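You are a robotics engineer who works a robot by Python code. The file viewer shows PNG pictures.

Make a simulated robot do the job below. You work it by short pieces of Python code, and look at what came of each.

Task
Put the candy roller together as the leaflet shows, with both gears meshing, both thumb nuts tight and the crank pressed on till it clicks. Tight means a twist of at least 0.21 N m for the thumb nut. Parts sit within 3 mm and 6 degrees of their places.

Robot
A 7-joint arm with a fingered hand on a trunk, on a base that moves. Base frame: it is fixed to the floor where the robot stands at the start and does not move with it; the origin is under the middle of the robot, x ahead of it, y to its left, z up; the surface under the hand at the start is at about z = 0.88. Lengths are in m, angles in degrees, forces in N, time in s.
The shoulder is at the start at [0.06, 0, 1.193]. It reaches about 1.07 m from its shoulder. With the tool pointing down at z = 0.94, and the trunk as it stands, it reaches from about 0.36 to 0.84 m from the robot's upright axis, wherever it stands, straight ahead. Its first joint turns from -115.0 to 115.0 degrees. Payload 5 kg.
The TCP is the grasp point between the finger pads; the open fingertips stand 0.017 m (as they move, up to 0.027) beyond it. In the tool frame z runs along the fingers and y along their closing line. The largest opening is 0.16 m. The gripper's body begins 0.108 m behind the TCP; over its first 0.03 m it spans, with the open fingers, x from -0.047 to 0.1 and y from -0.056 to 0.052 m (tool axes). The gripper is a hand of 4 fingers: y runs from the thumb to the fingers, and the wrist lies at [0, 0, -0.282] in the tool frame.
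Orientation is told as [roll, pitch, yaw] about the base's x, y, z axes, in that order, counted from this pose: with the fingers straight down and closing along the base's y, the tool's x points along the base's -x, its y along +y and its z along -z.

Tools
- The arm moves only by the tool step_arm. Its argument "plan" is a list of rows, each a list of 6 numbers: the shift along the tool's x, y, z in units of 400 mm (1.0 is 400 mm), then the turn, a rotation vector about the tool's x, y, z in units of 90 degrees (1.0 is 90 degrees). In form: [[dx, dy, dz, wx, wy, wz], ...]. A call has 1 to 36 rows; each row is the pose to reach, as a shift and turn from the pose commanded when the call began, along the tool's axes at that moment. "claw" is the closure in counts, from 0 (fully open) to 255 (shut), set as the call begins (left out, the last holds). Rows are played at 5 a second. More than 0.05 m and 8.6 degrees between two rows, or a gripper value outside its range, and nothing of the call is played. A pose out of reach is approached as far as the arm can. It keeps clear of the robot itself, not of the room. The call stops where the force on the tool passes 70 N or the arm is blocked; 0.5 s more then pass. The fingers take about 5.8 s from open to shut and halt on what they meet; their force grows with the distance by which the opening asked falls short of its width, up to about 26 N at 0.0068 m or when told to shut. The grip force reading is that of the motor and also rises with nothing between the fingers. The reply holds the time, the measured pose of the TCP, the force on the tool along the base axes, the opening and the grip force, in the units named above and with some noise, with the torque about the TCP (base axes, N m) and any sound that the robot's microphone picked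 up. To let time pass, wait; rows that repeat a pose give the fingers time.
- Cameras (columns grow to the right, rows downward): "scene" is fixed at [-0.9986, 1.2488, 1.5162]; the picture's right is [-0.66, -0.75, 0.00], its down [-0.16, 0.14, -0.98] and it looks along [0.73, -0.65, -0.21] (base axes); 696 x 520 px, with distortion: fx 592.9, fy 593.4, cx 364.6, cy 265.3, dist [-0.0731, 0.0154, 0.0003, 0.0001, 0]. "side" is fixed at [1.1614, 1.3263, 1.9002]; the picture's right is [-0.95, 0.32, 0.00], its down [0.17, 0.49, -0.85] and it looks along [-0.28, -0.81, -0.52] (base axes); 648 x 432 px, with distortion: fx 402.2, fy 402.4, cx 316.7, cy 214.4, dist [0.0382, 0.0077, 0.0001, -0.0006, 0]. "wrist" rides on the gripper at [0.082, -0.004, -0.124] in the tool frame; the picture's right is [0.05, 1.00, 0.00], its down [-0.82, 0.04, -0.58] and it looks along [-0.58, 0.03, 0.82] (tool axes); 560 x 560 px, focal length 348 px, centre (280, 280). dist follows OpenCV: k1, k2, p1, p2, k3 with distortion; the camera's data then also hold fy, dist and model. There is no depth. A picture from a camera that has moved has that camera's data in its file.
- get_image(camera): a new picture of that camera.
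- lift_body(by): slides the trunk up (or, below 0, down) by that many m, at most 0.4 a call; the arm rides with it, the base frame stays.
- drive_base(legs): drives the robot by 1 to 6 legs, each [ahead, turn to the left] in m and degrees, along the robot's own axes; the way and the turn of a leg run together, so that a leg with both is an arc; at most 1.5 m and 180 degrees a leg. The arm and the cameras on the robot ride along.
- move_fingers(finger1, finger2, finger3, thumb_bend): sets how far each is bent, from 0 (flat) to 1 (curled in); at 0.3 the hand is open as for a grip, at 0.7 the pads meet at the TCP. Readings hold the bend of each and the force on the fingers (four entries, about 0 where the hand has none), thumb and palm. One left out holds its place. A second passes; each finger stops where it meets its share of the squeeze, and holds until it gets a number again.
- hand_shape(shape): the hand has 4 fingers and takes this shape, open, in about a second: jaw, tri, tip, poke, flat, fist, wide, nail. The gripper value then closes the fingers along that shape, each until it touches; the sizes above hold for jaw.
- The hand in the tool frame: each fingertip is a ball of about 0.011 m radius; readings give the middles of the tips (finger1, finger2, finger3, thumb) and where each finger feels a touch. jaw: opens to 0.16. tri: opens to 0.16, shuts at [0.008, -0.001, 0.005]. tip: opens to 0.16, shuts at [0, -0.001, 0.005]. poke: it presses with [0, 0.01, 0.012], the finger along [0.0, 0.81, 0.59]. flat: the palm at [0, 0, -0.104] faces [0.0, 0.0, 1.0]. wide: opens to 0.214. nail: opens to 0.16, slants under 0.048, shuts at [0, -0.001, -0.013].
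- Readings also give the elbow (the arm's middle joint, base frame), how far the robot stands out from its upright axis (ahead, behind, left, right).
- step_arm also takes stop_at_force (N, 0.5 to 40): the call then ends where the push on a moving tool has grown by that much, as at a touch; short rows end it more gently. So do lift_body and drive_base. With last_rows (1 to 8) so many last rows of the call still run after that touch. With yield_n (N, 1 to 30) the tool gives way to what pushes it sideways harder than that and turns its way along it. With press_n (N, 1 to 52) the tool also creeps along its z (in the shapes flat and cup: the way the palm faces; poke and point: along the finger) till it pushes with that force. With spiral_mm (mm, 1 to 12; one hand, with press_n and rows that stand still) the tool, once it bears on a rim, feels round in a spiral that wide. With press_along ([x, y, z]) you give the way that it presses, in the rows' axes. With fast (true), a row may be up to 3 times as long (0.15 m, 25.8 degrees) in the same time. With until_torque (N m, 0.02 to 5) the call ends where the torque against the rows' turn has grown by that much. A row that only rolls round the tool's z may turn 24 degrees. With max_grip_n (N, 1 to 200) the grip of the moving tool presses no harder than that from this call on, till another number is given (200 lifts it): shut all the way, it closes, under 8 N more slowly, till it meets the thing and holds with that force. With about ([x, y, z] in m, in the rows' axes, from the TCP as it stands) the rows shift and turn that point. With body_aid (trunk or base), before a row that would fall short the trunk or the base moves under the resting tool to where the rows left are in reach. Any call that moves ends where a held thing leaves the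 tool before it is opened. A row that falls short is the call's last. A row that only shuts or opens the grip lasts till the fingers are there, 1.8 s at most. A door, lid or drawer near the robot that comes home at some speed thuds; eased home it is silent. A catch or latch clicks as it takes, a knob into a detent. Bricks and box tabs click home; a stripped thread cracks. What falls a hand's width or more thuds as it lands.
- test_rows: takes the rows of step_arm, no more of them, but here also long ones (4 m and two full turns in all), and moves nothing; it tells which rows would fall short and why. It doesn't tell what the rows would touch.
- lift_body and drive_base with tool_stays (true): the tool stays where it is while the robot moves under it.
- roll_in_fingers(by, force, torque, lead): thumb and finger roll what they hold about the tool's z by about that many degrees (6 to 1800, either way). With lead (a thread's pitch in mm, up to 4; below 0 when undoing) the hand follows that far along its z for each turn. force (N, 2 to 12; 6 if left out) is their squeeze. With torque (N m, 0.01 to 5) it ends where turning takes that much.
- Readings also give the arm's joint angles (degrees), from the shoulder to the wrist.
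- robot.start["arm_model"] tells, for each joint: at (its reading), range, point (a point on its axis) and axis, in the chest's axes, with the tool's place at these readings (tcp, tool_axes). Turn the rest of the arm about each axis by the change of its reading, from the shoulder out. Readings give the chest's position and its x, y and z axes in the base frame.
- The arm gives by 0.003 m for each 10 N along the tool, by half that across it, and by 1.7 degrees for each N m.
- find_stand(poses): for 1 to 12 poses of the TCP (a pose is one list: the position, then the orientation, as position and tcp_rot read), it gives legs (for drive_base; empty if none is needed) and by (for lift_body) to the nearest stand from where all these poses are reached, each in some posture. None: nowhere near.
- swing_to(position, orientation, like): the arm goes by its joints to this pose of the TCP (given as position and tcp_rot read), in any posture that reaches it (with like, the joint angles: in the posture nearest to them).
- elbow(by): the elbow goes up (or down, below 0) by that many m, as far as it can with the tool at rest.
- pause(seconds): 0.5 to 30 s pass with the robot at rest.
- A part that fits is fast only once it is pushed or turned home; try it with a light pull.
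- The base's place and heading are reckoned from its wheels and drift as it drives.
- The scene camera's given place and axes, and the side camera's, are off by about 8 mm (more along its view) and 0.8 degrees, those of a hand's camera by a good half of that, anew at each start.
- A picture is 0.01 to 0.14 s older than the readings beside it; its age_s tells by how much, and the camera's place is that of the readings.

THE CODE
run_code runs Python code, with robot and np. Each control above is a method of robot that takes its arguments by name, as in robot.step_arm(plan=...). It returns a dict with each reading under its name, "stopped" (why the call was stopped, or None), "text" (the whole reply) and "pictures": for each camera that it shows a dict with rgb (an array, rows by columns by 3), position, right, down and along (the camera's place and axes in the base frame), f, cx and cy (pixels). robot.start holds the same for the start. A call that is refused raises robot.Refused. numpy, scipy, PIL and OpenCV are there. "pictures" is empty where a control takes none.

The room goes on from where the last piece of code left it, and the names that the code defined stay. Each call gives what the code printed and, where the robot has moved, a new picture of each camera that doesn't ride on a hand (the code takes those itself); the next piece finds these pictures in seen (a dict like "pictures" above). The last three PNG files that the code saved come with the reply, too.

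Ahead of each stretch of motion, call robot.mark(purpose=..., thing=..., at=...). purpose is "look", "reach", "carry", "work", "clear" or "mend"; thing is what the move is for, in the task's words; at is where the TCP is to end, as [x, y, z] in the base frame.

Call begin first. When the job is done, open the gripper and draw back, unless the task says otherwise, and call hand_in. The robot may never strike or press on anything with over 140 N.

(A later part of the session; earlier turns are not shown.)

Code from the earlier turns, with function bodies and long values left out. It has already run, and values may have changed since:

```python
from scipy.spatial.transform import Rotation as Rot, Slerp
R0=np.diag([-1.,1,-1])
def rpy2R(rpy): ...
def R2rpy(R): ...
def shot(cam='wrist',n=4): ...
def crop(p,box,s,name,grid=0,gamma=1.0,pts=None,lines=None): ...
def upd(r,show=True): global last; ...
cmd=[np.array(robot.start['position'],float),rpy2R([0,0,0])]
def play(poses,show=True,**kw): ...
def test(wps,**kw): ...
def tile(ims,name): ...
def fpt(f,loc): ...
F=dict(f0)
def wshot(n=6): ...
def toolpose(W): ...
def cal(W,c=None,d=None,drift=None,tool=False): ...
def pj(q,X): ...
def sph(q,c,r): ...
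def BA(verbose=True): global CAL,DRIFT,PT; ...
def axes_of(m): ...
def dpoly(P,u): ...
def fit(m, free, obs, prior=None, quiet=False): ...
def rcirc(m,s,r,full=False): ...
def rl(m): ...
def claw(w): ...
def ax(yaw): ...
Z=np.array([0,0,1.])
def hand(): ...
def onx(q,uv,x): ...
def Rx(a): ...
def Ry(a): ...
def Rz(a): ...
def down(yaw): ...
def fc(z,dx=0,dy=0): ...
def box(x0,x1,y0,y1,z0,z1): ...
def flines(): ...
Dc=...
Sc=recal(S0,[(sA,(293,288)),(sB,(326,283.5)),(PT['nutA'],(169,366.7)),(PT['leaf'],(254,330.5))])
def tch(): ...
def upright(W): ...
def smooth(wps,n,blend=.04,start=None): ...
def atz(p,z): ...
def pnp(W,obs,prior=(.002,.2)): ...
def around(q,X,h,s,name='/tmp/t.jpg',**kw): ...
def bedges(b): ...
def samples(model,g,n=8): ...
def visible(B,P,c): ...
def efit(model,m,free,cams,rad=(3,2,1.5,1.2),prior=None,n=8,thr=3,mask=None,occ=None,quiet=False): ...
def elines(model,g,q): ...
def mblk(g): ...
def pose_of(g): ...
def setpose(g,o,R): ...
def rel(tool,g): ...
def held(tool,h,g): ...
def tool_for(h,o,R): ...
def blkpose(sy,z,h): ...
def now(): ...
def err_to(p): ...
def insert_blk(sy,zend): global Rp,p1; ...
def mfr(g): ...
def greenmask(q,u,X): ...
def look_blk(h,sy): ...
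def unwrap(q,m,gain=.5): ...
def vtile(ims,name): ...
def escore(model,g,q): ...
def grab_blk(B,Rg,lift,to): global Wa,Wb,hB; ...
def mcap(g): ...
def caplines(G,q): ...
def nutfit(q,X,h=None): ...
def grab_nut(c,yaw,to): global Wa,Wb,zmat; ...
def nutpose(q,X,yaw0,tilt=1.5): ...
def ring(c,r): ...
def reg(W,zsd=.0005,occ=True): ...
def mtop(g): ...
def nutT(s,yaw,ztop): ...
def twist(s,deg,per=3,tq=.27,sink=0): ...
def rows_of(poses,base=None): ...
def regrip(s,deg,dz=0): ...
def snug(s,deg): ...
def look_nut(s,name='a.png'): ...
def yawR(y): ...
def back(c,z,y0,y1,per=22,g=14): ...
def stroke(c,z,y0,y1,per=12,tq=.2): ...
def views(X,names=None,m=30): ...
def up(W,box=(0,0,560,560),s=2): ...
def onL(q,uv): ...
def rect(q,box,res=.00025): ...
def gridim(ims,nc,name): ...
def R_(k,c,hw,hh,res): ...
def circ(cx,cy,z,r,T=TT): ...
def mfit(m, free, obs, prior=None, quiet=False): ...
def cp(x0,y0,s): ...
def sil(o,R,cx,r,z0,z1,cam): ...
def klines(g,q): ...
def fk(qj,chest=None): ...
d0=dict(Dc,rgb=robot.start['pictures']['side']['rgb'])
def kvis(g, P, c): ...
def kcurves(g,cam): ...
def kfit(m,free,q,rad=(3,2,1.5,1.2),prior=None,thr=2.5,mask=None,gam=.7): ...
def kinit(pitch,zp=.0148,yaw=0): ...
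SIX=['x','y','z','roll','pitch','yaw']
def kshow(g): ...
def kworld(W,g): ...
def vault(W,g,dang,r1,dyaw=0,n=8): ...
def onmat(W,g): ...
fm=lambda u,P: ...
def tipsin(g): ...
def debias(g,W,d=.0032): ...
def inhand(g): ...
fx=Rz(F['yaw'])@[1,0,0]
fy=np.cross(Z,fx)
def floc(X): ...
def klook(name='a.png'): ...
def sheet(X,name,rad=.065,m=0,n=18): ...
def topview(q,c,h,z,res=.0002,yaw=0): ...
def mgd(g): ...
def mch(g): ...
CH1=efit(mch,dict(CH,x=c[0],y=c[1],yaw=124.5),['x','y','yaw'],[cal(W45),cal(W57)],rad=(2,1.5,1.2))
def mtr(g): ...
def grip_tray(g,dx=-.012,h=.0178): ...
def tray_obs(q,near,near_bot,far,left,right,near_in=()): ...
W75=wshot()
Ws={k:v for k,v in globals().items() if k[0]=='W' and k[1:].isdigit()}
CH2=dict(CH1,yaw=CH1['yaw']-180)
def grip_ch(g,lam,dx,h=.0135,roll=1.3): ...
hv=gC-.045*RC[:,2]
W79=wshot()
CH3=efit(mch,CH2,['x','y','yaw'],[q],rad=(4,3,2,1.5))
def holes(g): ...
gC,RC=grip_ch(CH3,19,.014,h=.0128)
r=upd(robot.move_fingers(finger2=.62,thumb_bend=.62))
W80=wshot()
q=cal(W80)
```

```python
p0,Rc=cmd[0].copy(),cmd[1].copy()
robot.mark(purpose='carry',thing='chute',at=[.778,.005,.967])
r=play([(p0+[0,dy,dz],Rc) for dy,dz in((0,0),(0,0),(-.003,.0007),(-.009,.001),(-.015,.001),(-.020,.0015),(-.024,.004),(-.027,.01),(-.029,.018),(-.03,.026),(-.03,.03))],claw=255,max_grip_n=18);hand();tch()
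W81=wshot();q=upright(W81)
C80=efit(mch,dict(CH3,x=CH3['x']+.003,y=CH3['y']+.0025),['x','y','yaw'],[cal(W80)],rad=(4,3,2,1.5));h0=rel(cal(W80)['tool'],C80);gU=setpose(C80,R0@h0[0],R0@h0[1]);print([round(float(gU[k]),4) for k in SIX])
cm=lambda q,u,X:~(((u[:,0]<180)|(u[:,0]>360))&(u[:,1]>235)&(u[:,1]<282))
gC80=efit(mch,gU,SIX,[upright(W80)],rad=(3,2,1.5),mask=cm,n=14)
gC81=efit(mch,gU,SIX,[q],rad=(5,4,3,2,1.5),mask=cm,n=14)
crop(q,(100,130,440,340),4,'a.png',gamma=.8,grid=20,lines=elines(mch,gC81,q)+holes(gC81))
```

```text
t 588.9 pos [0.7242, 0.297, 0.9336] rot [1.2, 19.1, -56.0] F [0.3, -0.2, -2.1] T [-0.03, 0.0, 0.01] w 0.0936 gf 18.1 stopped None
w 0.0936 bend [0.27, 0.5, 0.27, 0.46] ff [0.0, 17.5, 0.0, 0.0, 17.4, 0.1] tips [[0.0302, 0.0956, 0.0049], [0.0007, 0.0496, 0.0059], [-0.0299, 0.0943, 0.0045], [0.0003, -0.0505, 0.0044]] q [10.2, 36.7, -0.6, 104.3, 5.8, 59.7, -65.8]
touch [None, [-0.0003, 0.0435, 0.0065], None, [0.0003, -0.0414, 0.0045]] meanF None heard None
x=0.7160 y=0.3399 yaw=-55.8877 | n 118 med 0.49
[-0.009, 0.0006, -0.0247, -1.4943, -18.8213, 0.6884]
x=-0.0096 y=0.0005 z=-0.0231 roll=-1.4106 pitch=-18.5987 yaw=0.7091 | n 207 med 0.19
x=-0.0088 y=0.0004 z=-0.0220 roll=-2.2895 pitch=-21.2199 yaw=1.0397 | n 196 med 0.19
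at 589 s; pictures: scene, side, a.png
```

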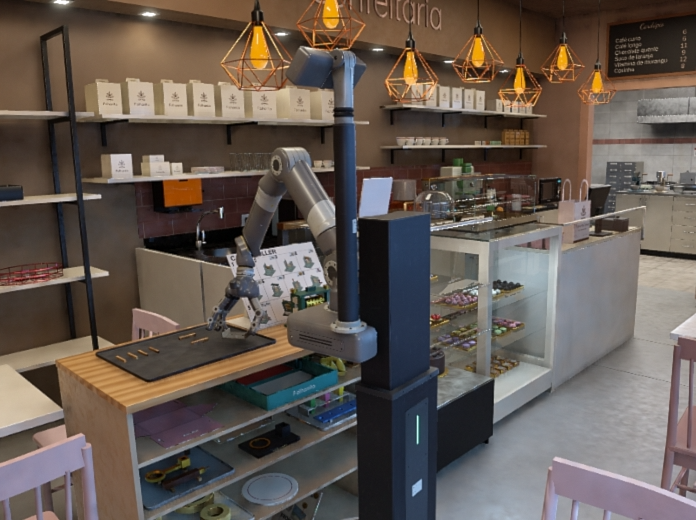

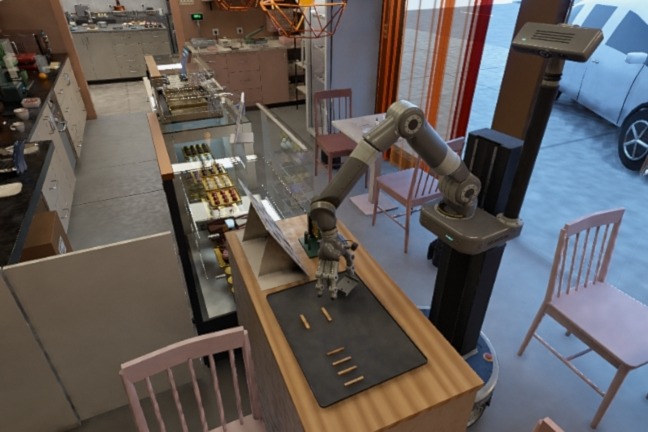

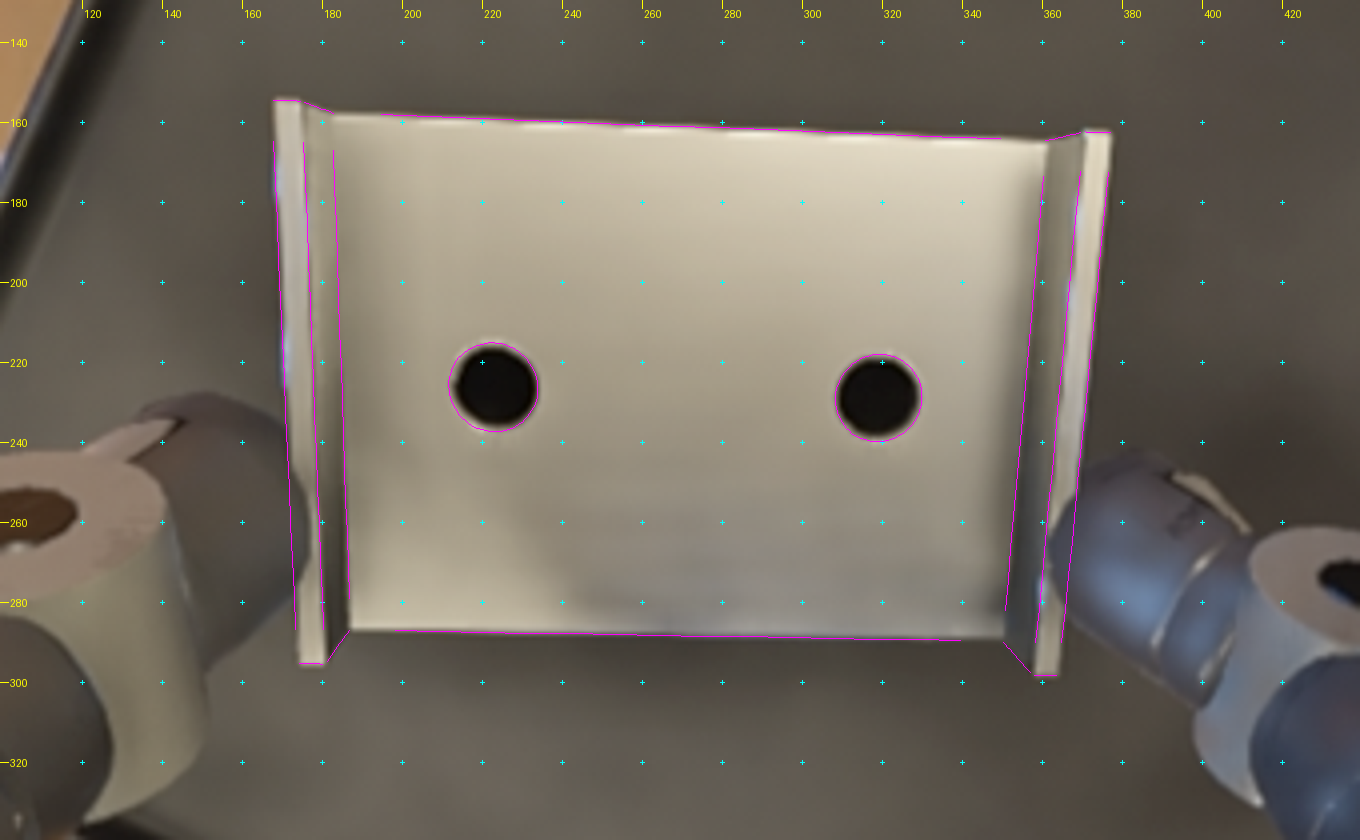

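```python
hC=inhand(gC81);oC=fpt(F,(F['xp'],0,F['zp']));pC,RCt=tool_for(hC,oC,Rz(F['yaw']));print(pC,R2rpy(RCt))
robot.mark(purpose='carry',thing='chute',at=[float(x) for x in pC])
wps=[([.745,.27,.995],rpy2R([1.6,20,-38])),(pC+.019*fx+.17*fy+.04*Z,RCt),(pC+.016*fx+.01*fy+.038*Z,RCt),(pC+.003*fx+.022*Z,RCt)]
t=test(wps)
assert 'every row' in t['text']
r=play(smooth(wps,26,blend=.04));hand();tch()
W82=wshot();q=cal(W82);gC82=efit(mch,gC81,SIX,[upright(W82)],rad=(3,2,1.5),mask=cm,n=14);print(q['tool'][0]-cmd[0])
gw=held(q['tool'],inhand(gC82),gC82);print(floc(pose_of(gw)[0]),[round(float(gw[k]),4) for k in SIX])
pins=[ring(fpt(F,(F['xp'],s*.022,F['zpin'])),.002) for s in(-1,1)]
crop(q,(60,60,500,380),3,'a.png',gamma=.8,grid=20,lines=holes(gw)+pins)
```

```text
[0.7788 0.0033 0.9649] [ 2.0523 21.2431  1.6202]
every row is in reach
fingertips at the last pose, as now bent (base frame): [[0.75, 0.098, 0.997], [0.779, 0.054, 0.984], [0.807, 0.1, 0.977], [0.781, -0.047, 0.982]]
t 594.3 pos [0.7819, 0.0033, 0.9871] rot [2.3, 21.0, 1.4] F [0.6, 0.2, -1.3] T [0.0, -0.05, 0.02] w 0.0936 gf 17.5 stopped None
w 0.0936 bend [0.27, 0.5, 0.27, 0.46] ff [0.1, 17.5, 0.0, 0.0, 17.5, 0.0] tips [[0.0302, 0.0956, 0.0049], [0.0007, 0.0496, 0.0059], [-0.0299, 0.0943, 0.0045], [-0.0002, -0.0501, 0.0038]] q [30.1, 51.4, 1.6, 67.3, -36.3, 98.4, -137.9]
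touch [None, [0.0008, 0.0427, 0.0058], None, [-0.0004, -0.0415, 0.0035]] meanF None heard None
x=-0.0088 y=0.0004 z=-0.0223 roll=-2.6776 pitch=-21.3601 yaw=1.2136 | n 200 med 0.26
[-0.0003  0.0001  0.0007]
[0.059  0.0003 0.9699] [0.7653, 0.0043, 0.9699, -0.0905, -0.4168, 1.754]
at 594 s; pictures: scene, side, a.png
```

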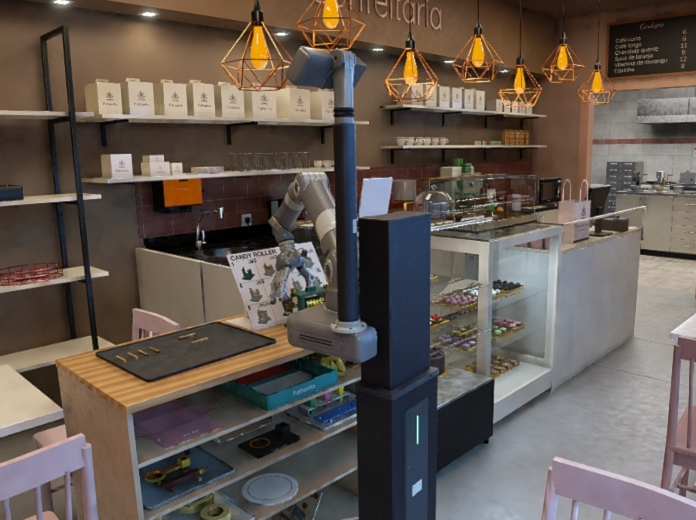

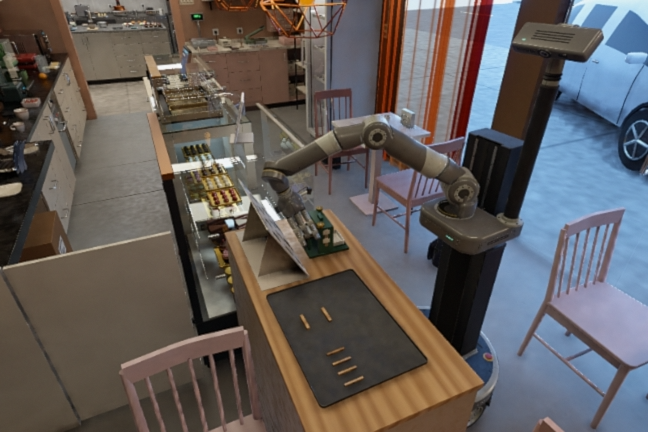

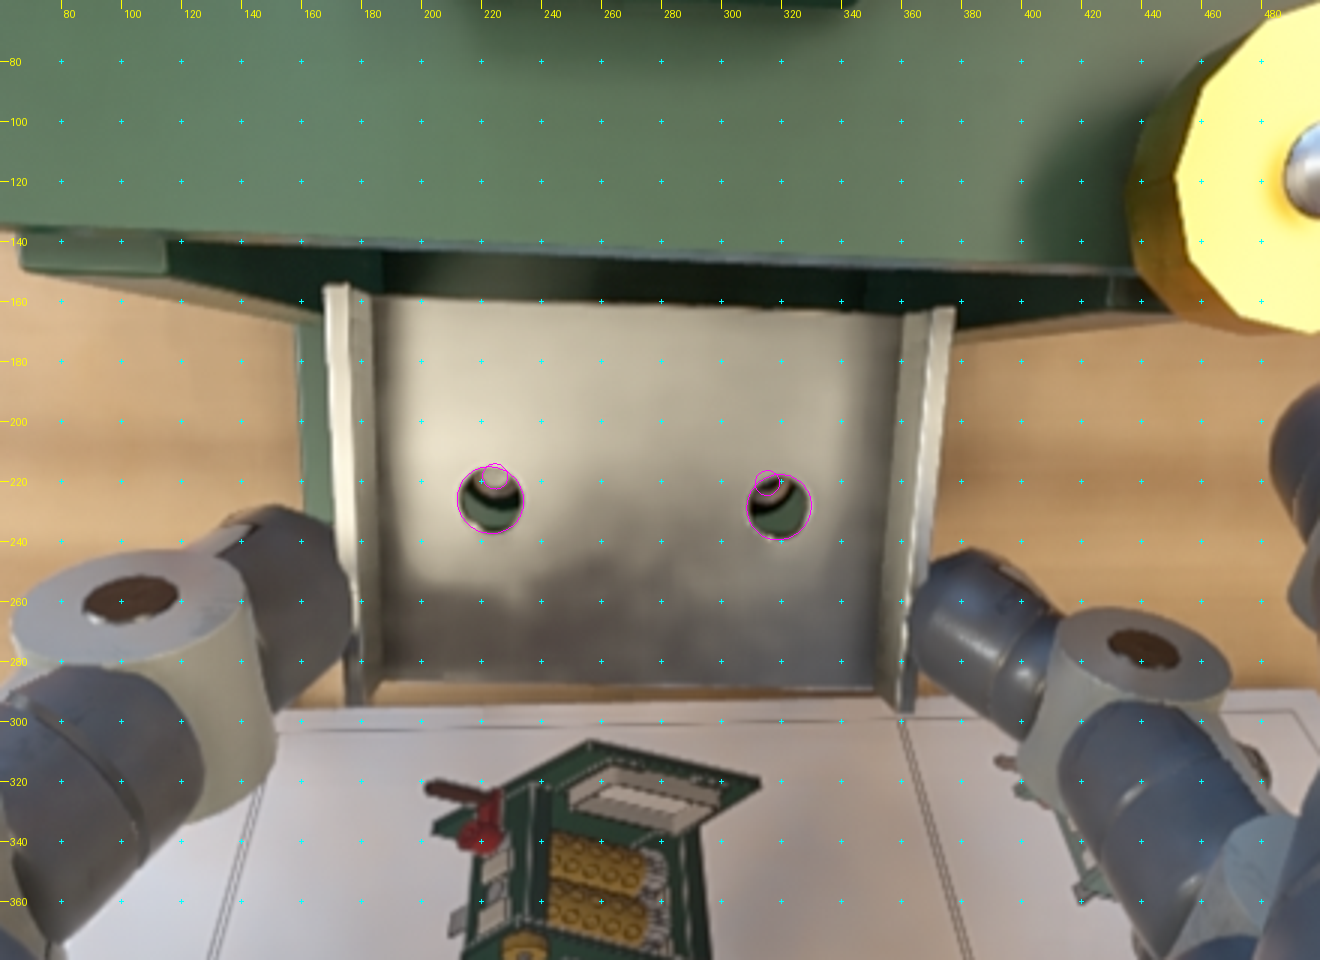

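```python
q=cal(W82);hC=inhand(gC82);pC,RCt=tool_for(hC,oC-.0003*fx-.0002*fy,Rz(F['yaw']))
dp=pC-q['tool'][0];dR=RCt@q['tool'][1].T;print(dp,Rot.from_matrix(dR).as_rotvec(degrees=True))
pe,Re=cmd[0]+dp,dR@cmd[1]
robot.mark(purpose='carry',thing='chute',at=[float(x) for x in pe])
r=play([(pe+d*Z,Re) for d in(.019,.016,.013,.010,.007,.0045,.0025,.001,0,-.001,-.002)],stop_at_force=3);hand();tch()
W83=wshot();q=cal(W83);gC83=efit(mch,gC82,SIX,[upright(W83)],rad=(3,2,1.5),mask=lambda q,u,X:cm(q,u,X)&(u[:,1]>165),n=14)
gw=held(q['tool'],inhand(gC83),gC83);print(floc(pose_of(gw)[0]),[round(float(gw[k]),4) for k in SIX])
crop(q,(140,130,410,320),5,'a.png',gamma=.8,grid=None)
```

```text
[-0.0028 -0.0006 -0.0224] [0.0773 0.4194 0.0924]
t 596.8 pos [0.7788, 0.0026, 0.967] rot [2.2, 21.5, 1.5] F [-1.0, 0.5, -0.8] T [-0.01, -0.03, 0.01] w 0.0937 gf 18.3 stopped stopped in row 10: the force on the tool changed by as much as was asked; the commanded pose now lies on the row's line, as far along as the tool got

w 0.0937 bend [0.27, 0.5, 0.27, 0.46] ff [0.1, 17.8, 0.0, 0.0, 17.5, 0.0] tips [[0.0302, 0.0956, 0.0049], [0.0007, 0.051, 0.0063], [-0.0299, 0.0943, 0.0045], [-0.0002, -0.0501, 0.0038]] q [30.2, 53.1, 1.7, 67.4, -36.0, 96.8, -137.0]
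touch [None, [0.0004, 0.0427, 0.0056], None, [-0.0001, -0.0406, 0.0039]] meanF None heard None
x=-0.0091 y=0.0004 z=-0.0220 roll=-2.5679 pitch=-21.1183 yaw=1.1837 | n 128 med 0.19
[ 0.056  -0.0004  0.9501] [0.7623, 0.0035, 0.9501, -0.019, 0.4527, 1.777]
at 597 s; pictures: scene, side, a.png
```

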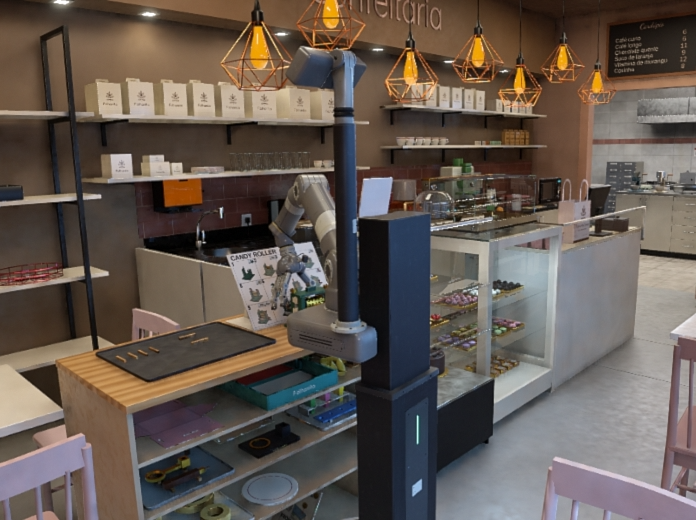

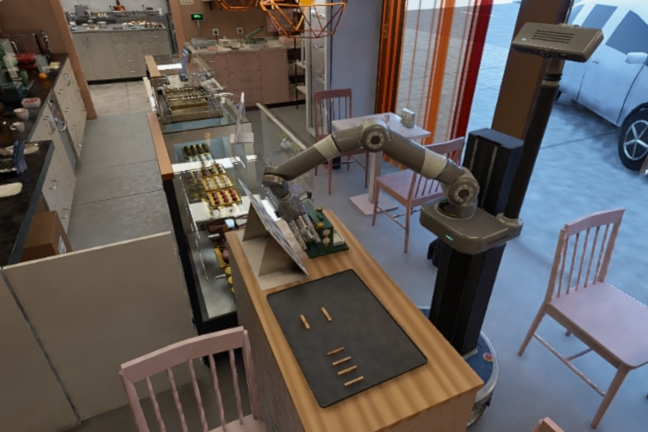

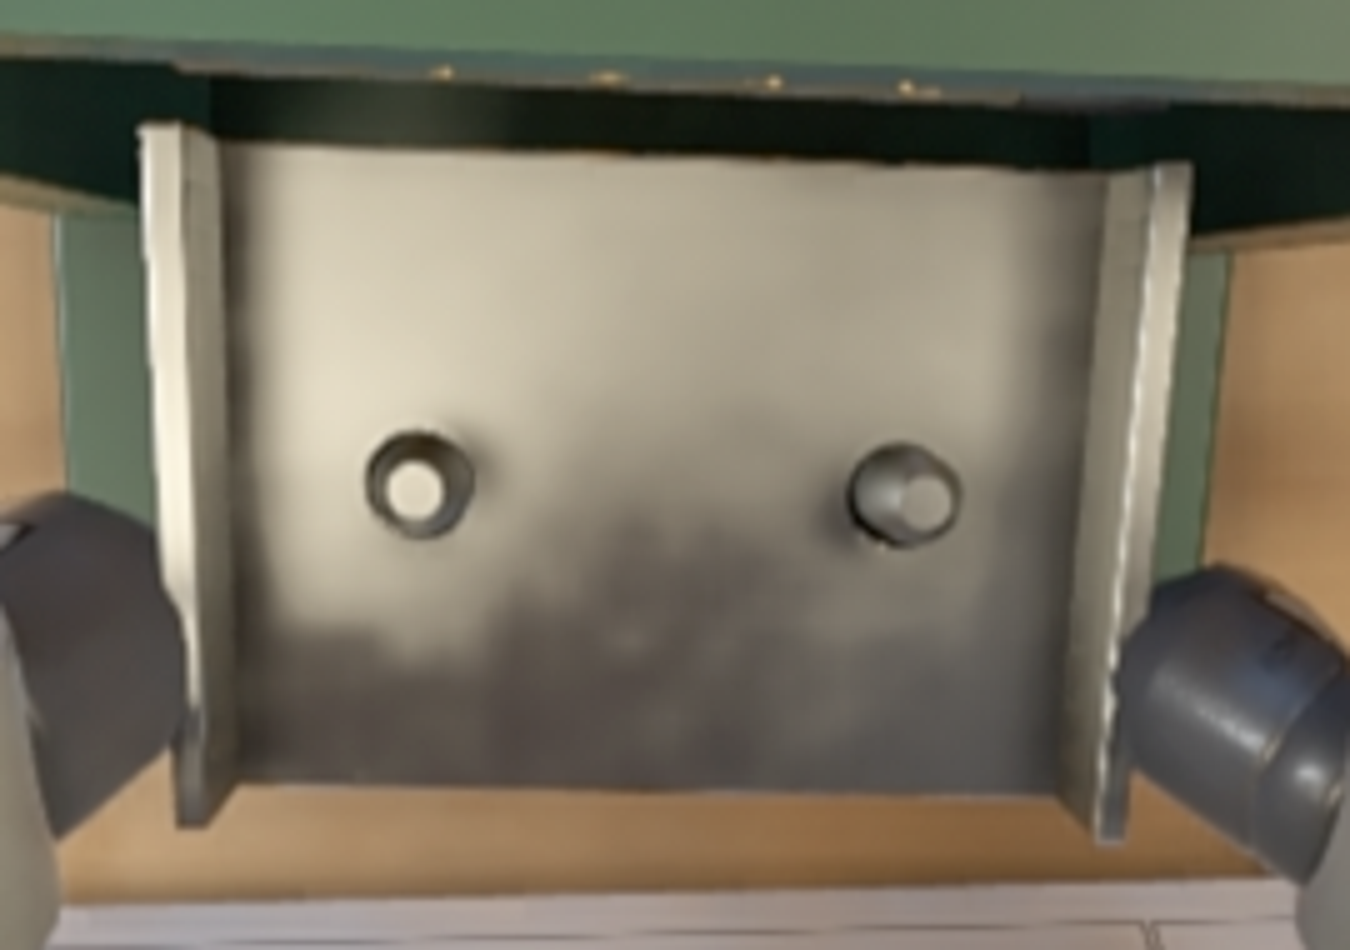

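```python
p0,Rc=cmd[0].copy(),cmd[1].copy()
robot.mark(purpose='work',thing='chute',at=[float(x) for x in p0-.0025*Z])
r=play([(p0-d*Z,Rc) for d in(.001,.002,.003,.0037,.0037,.0037)],stop_at_force=9);hand();tch()
W84=wshot();q=cal(W84);gC84=efit(mch,gC83,SIX,[upright(W84)],rad=(3,2,1.5),mask=lambda q,u,X:cm(q,u,X)&(u[:,1]>165),n=14)
gw=held(q['tool'],inhand(gC84),gC84);print(floc(pose_of(gw)[0]),[round(float(gw[k]),4) for k in SIX])
crop(q,(140,130,410,320),5,'a.png',gamma=.8,grid=None)
Dn=dict(Dc,rgb=shot('side',6)['rgb']);crop(Dn,(280,195,360,265),10,'b.png',gamma=.7)
```

```text
t 598.1 pos [0.779, 0.0044, 0.9658] rot [2.2, 21.5, 1.5] F [0.1, 0.1, 5.1] T [0.04, 0.04, 0.01] w 0.0939 gf 18.3 stopped None
w 0.0939 bend [0.27, 0.5, 0.27, 0.46] ff [0.1, 18.3, 0.0, 0.1, 18.0, 0.1] tips [[0.0302, 0.0956, 0.0049], [0.0007, 0.051, 0.0063], [-0.0299, 0.0943, 0.0045], [-0.0002, -0.0501, 0.0038]] q [30.1, 53.3, 1.6, 67.2, -36.0, 96.8, -136.9]
touch [None, [0.0002, 0.0431, 0.0062], None, [-0.0005, -0.0408, 0.0039]] meanF [-0.18, 0.33, 4.67] heard None
x=-0.0104 y=0.0005 z=-0.0210 roll=-2.5435 pitch=-16.9295 yaw=1.0328 | n 127 med 0.16
[0.0555 0.0001 0.9502] [0.7618, 0.004, 0.9502, -0.0986, 4.6563, 1.7883]
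at 598 s; pictures: scene, side, a.png, b.png
```

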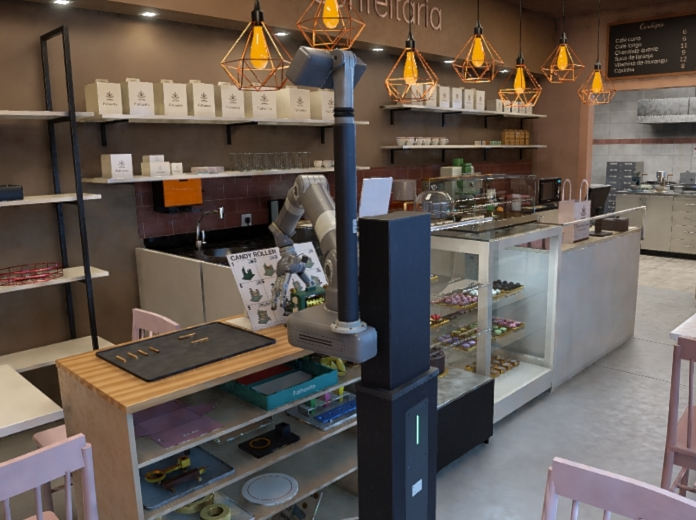

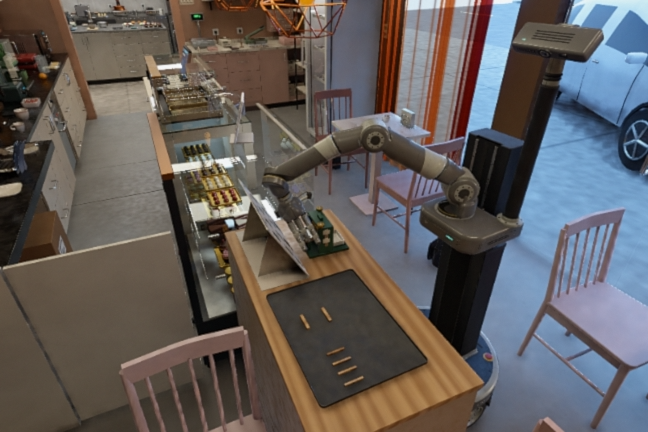

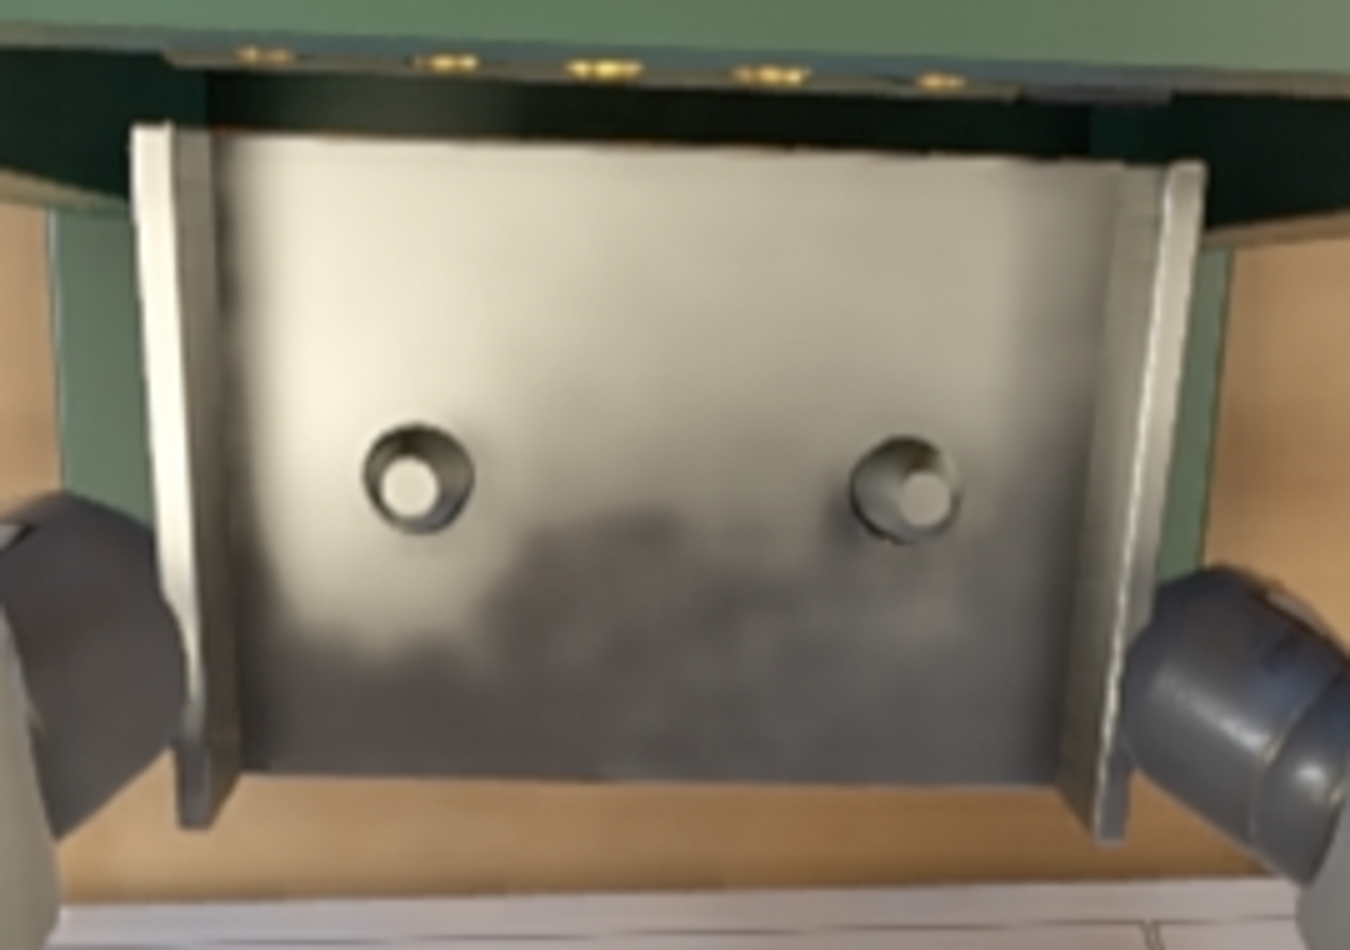

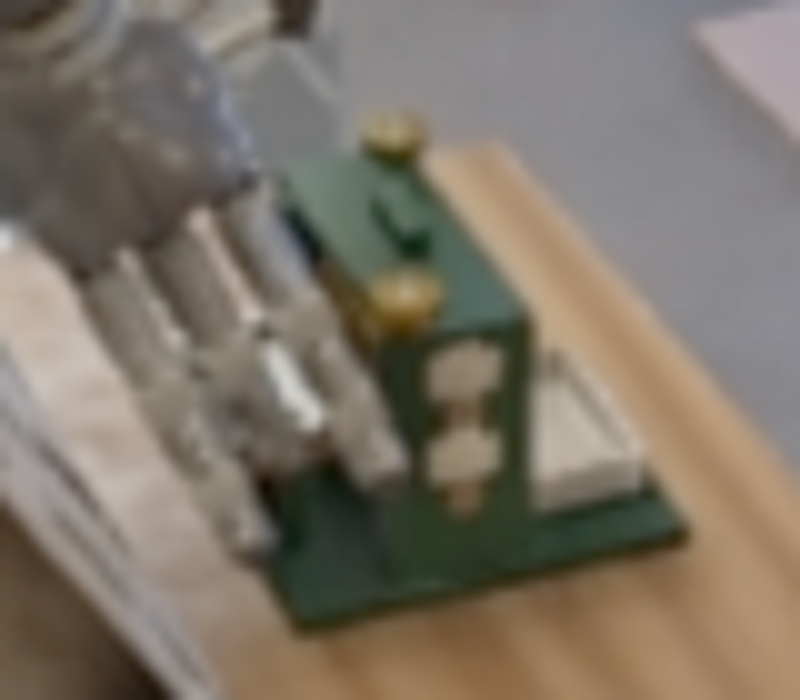

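```python
p1=p0-.0012*Z;pU=p1-.07*Rc[:,2]
robot.mark(purpose='clear',thing='chute',at=[float(x) for x in pU])
r=play([(p1,Rc)]*5+smooth([(pU,Rc)],8,start=(p1,Rc)),claw=0);hand();tch()
W85=wshot();q=cal(W85)
g0_=setpose(gC84,oC,Rz(F['yaw']));g85=efit(mch,g0_,SIX,[q],rad=(4,3,2,1.5),n=14);print(floc(pose_of(g85)[0]))
crop(q,(60,0,500,300),3,'a.png',gamma=.8,lines=elines(mch,g0_,q))
Dn=dict(Dc,rgb=shot('side',6)['rgb']);tile([crop(Dn,(280,195,360,265),10,'/tmp/t.jpg',gamma=.7,lines=l) for l in(None,elines(mch,g0_,Dn))],'b.png')
```

```text
t 601.0 pos [0.8056, 0.0008, 1.0314] rot [2.2, 21.5, 1.5] F [0.4, 0.3, 0.7] T [0.0, 0.0, 0.01] w 0.1598 gf 0.1 stopped None
w 0.1598 bend [0.02, 0.3, 0.02, 0.29] ff [0.0, 0.0, 0.0, 0.0, 0.0, 0.0] tips [[0.0303, 0.1231, -0.0139], [-0.0005, 0.0897, 0.0062], [-0.0293, 0.1245, -0.0153], [0.0009, -0.0929, 0.0039]] q [28.9, 53.5, 0.5, 56.8, -41.4, 110.8, -144.5]
touch None meanF None heard None
x=0.7620 y=0.0036 z=0.9511 roll=-0.0272 pitch=0.1084 yaw=1.9073 | n 215 med 0.18
[ 0.0557 -0.0003  0.9511]
at 601 s; pictures: scene, side, a.png, b.png
```

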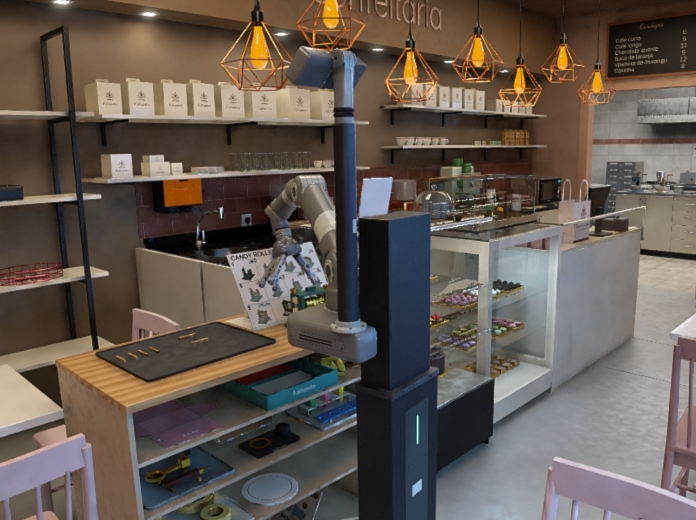

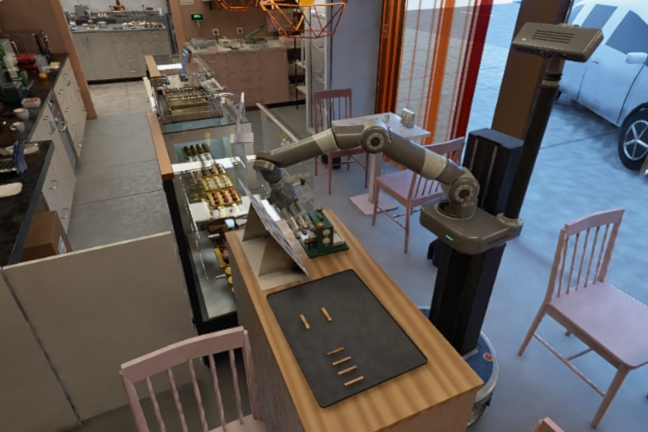

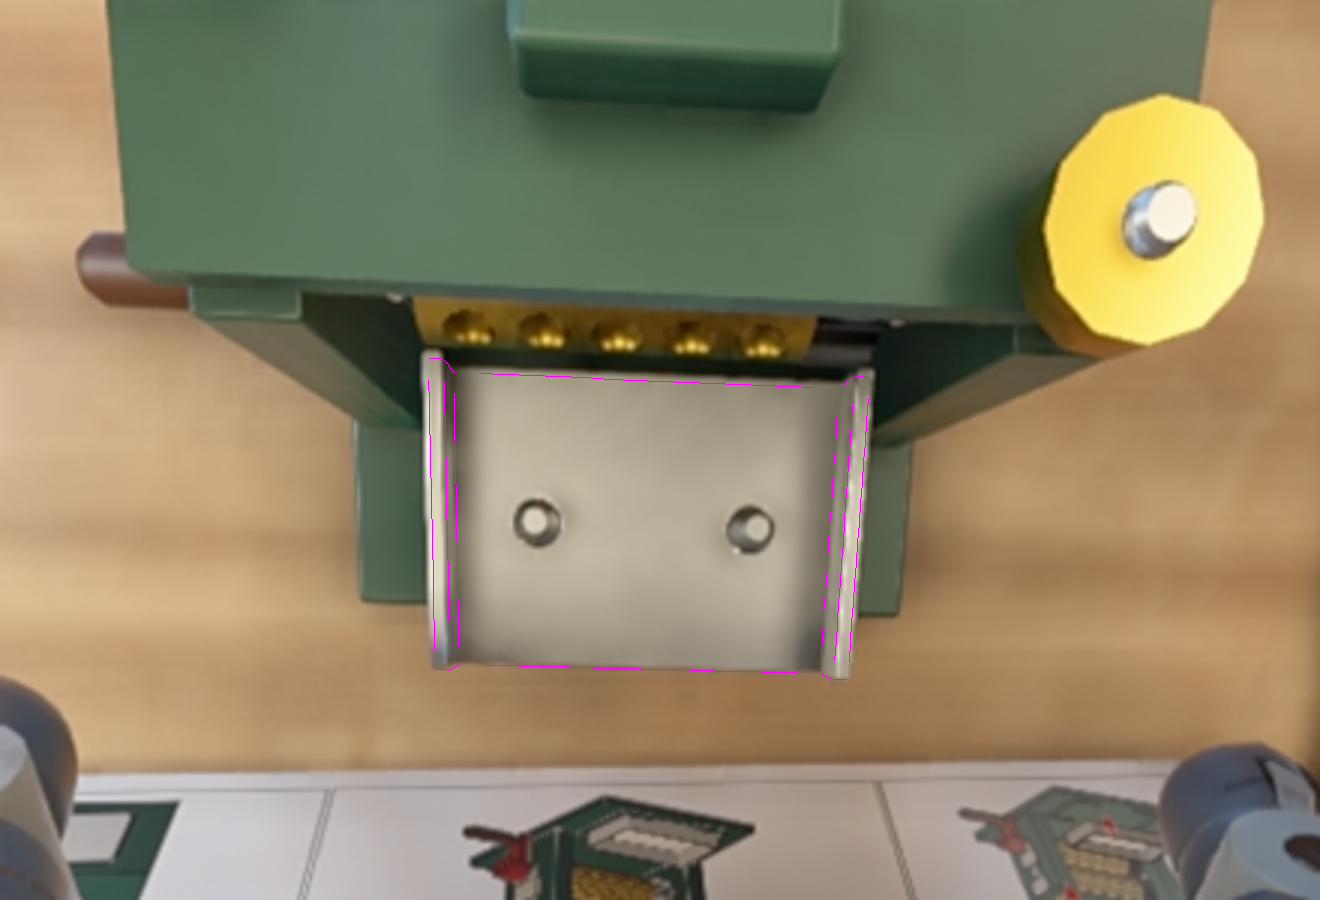

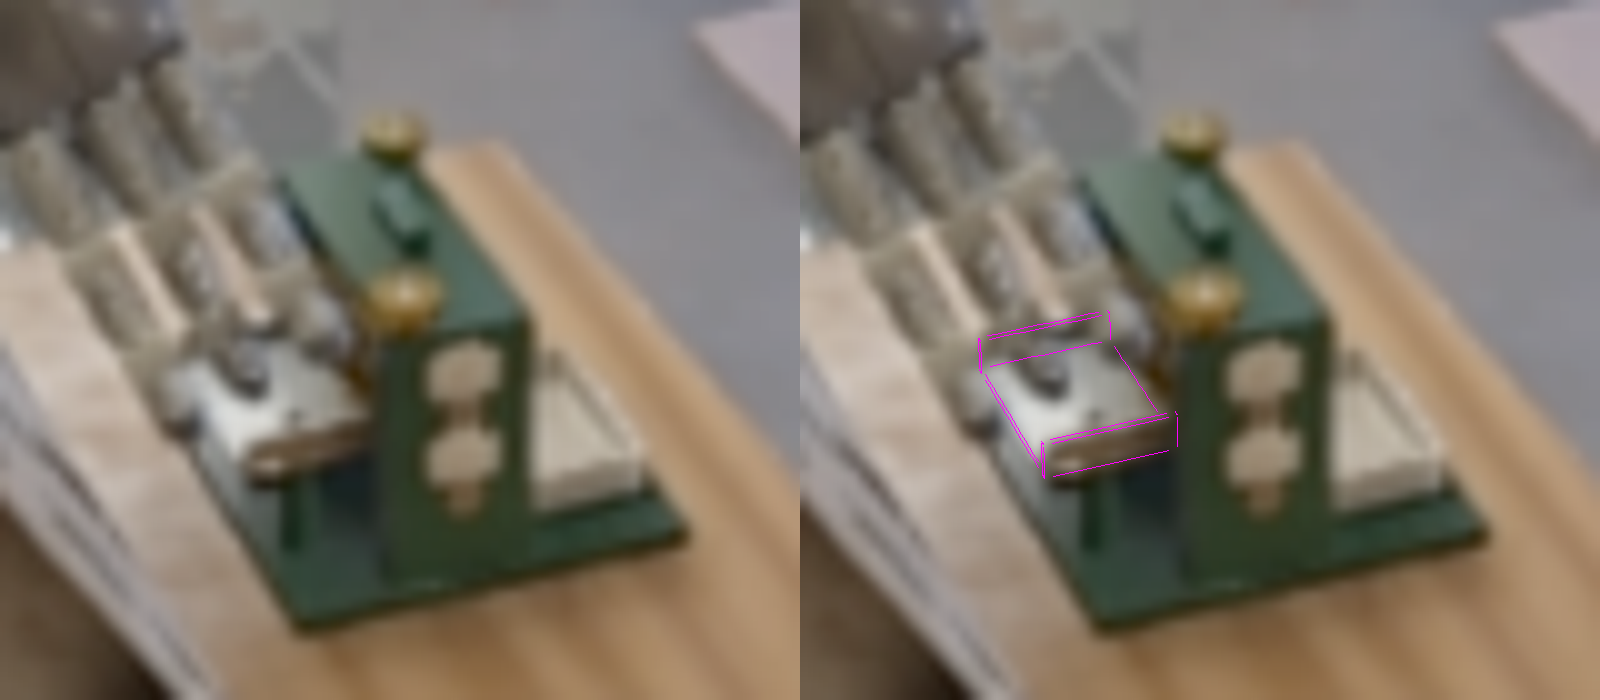

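```python
pE=[.60,.04,1.16]
robot.mark(purpose='clear',thing='candy roller',at=pE)
wps=[([.80,.003,1.13],rpy2R([1,15,0])),(pE,rpy2R([0,0,-12]))]
t=test(wps);assert 'every row' in t['text']
r=play(smooth(wps,16,blend=.05));hand();tch()
W86=wshot(8);q=reg(W86)
crop(q,(130,60,430,330),4,'/tmp/t.jpg',gamma=.75).rotate(180).save('a.png')
Dn=dict(Dc,rgb=shot('side',6)['rgb']);Sn=dict(Sc,rgb=shot('scene',6)['rgb'])
tile([crop(d0,(215,170,490,420),3,'/tmp/t.jpg'),crop(Dn,(215,170,490,420),3,'/tmp/t.jpg')],'b.png')
tile([crop(Dn,(280,195,360,265),10,'/tmp/t.jpg',gamma=.7),crop(Sn,(265,270,345,340),10,'/tmp/t.jpg',gamma=.7,lines=elines(mch,g0_,Sn))],'c.png')
```

```text
every row is in reach
fingertips at the last pose, as now bent (base frame): [[0.596, 0.166, 1.174], [0.618, 0.128, 1.155], [0.654, 0.155, 1.176], [0.581, -0.051, 1.156]]
t 604.7 pos [0.6, 0.0408, 1.1602] rot [0.0, 0.2, -11.6] F [-0.2, -0.7, 0.1] T [0.0, 0.02, -0.01] w 0.1598 gf 0.1 stopped None
w 0.1598 bend [0.02, 0.3, 0.02, 0.29] ff [0.0, 0.0, 0.0, 0.1, 0.0, 0.0] tips [[0.0301, 0.1238, -0.014], [-0.0005, 0.0897, 0.0062], [-0.0293, 0.1245, -0.0153], [0.0009, -0.0929, 0.0039]] q [35.6, 0.6, -0.6, 115.6, -21.0, 75.3, -125.6]
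touch None meanF None heard None
reg [ 0.0005 -0.0009 -0.0002]
at 605 s; pictures: scene, side, a.png, b.png, c.png
```

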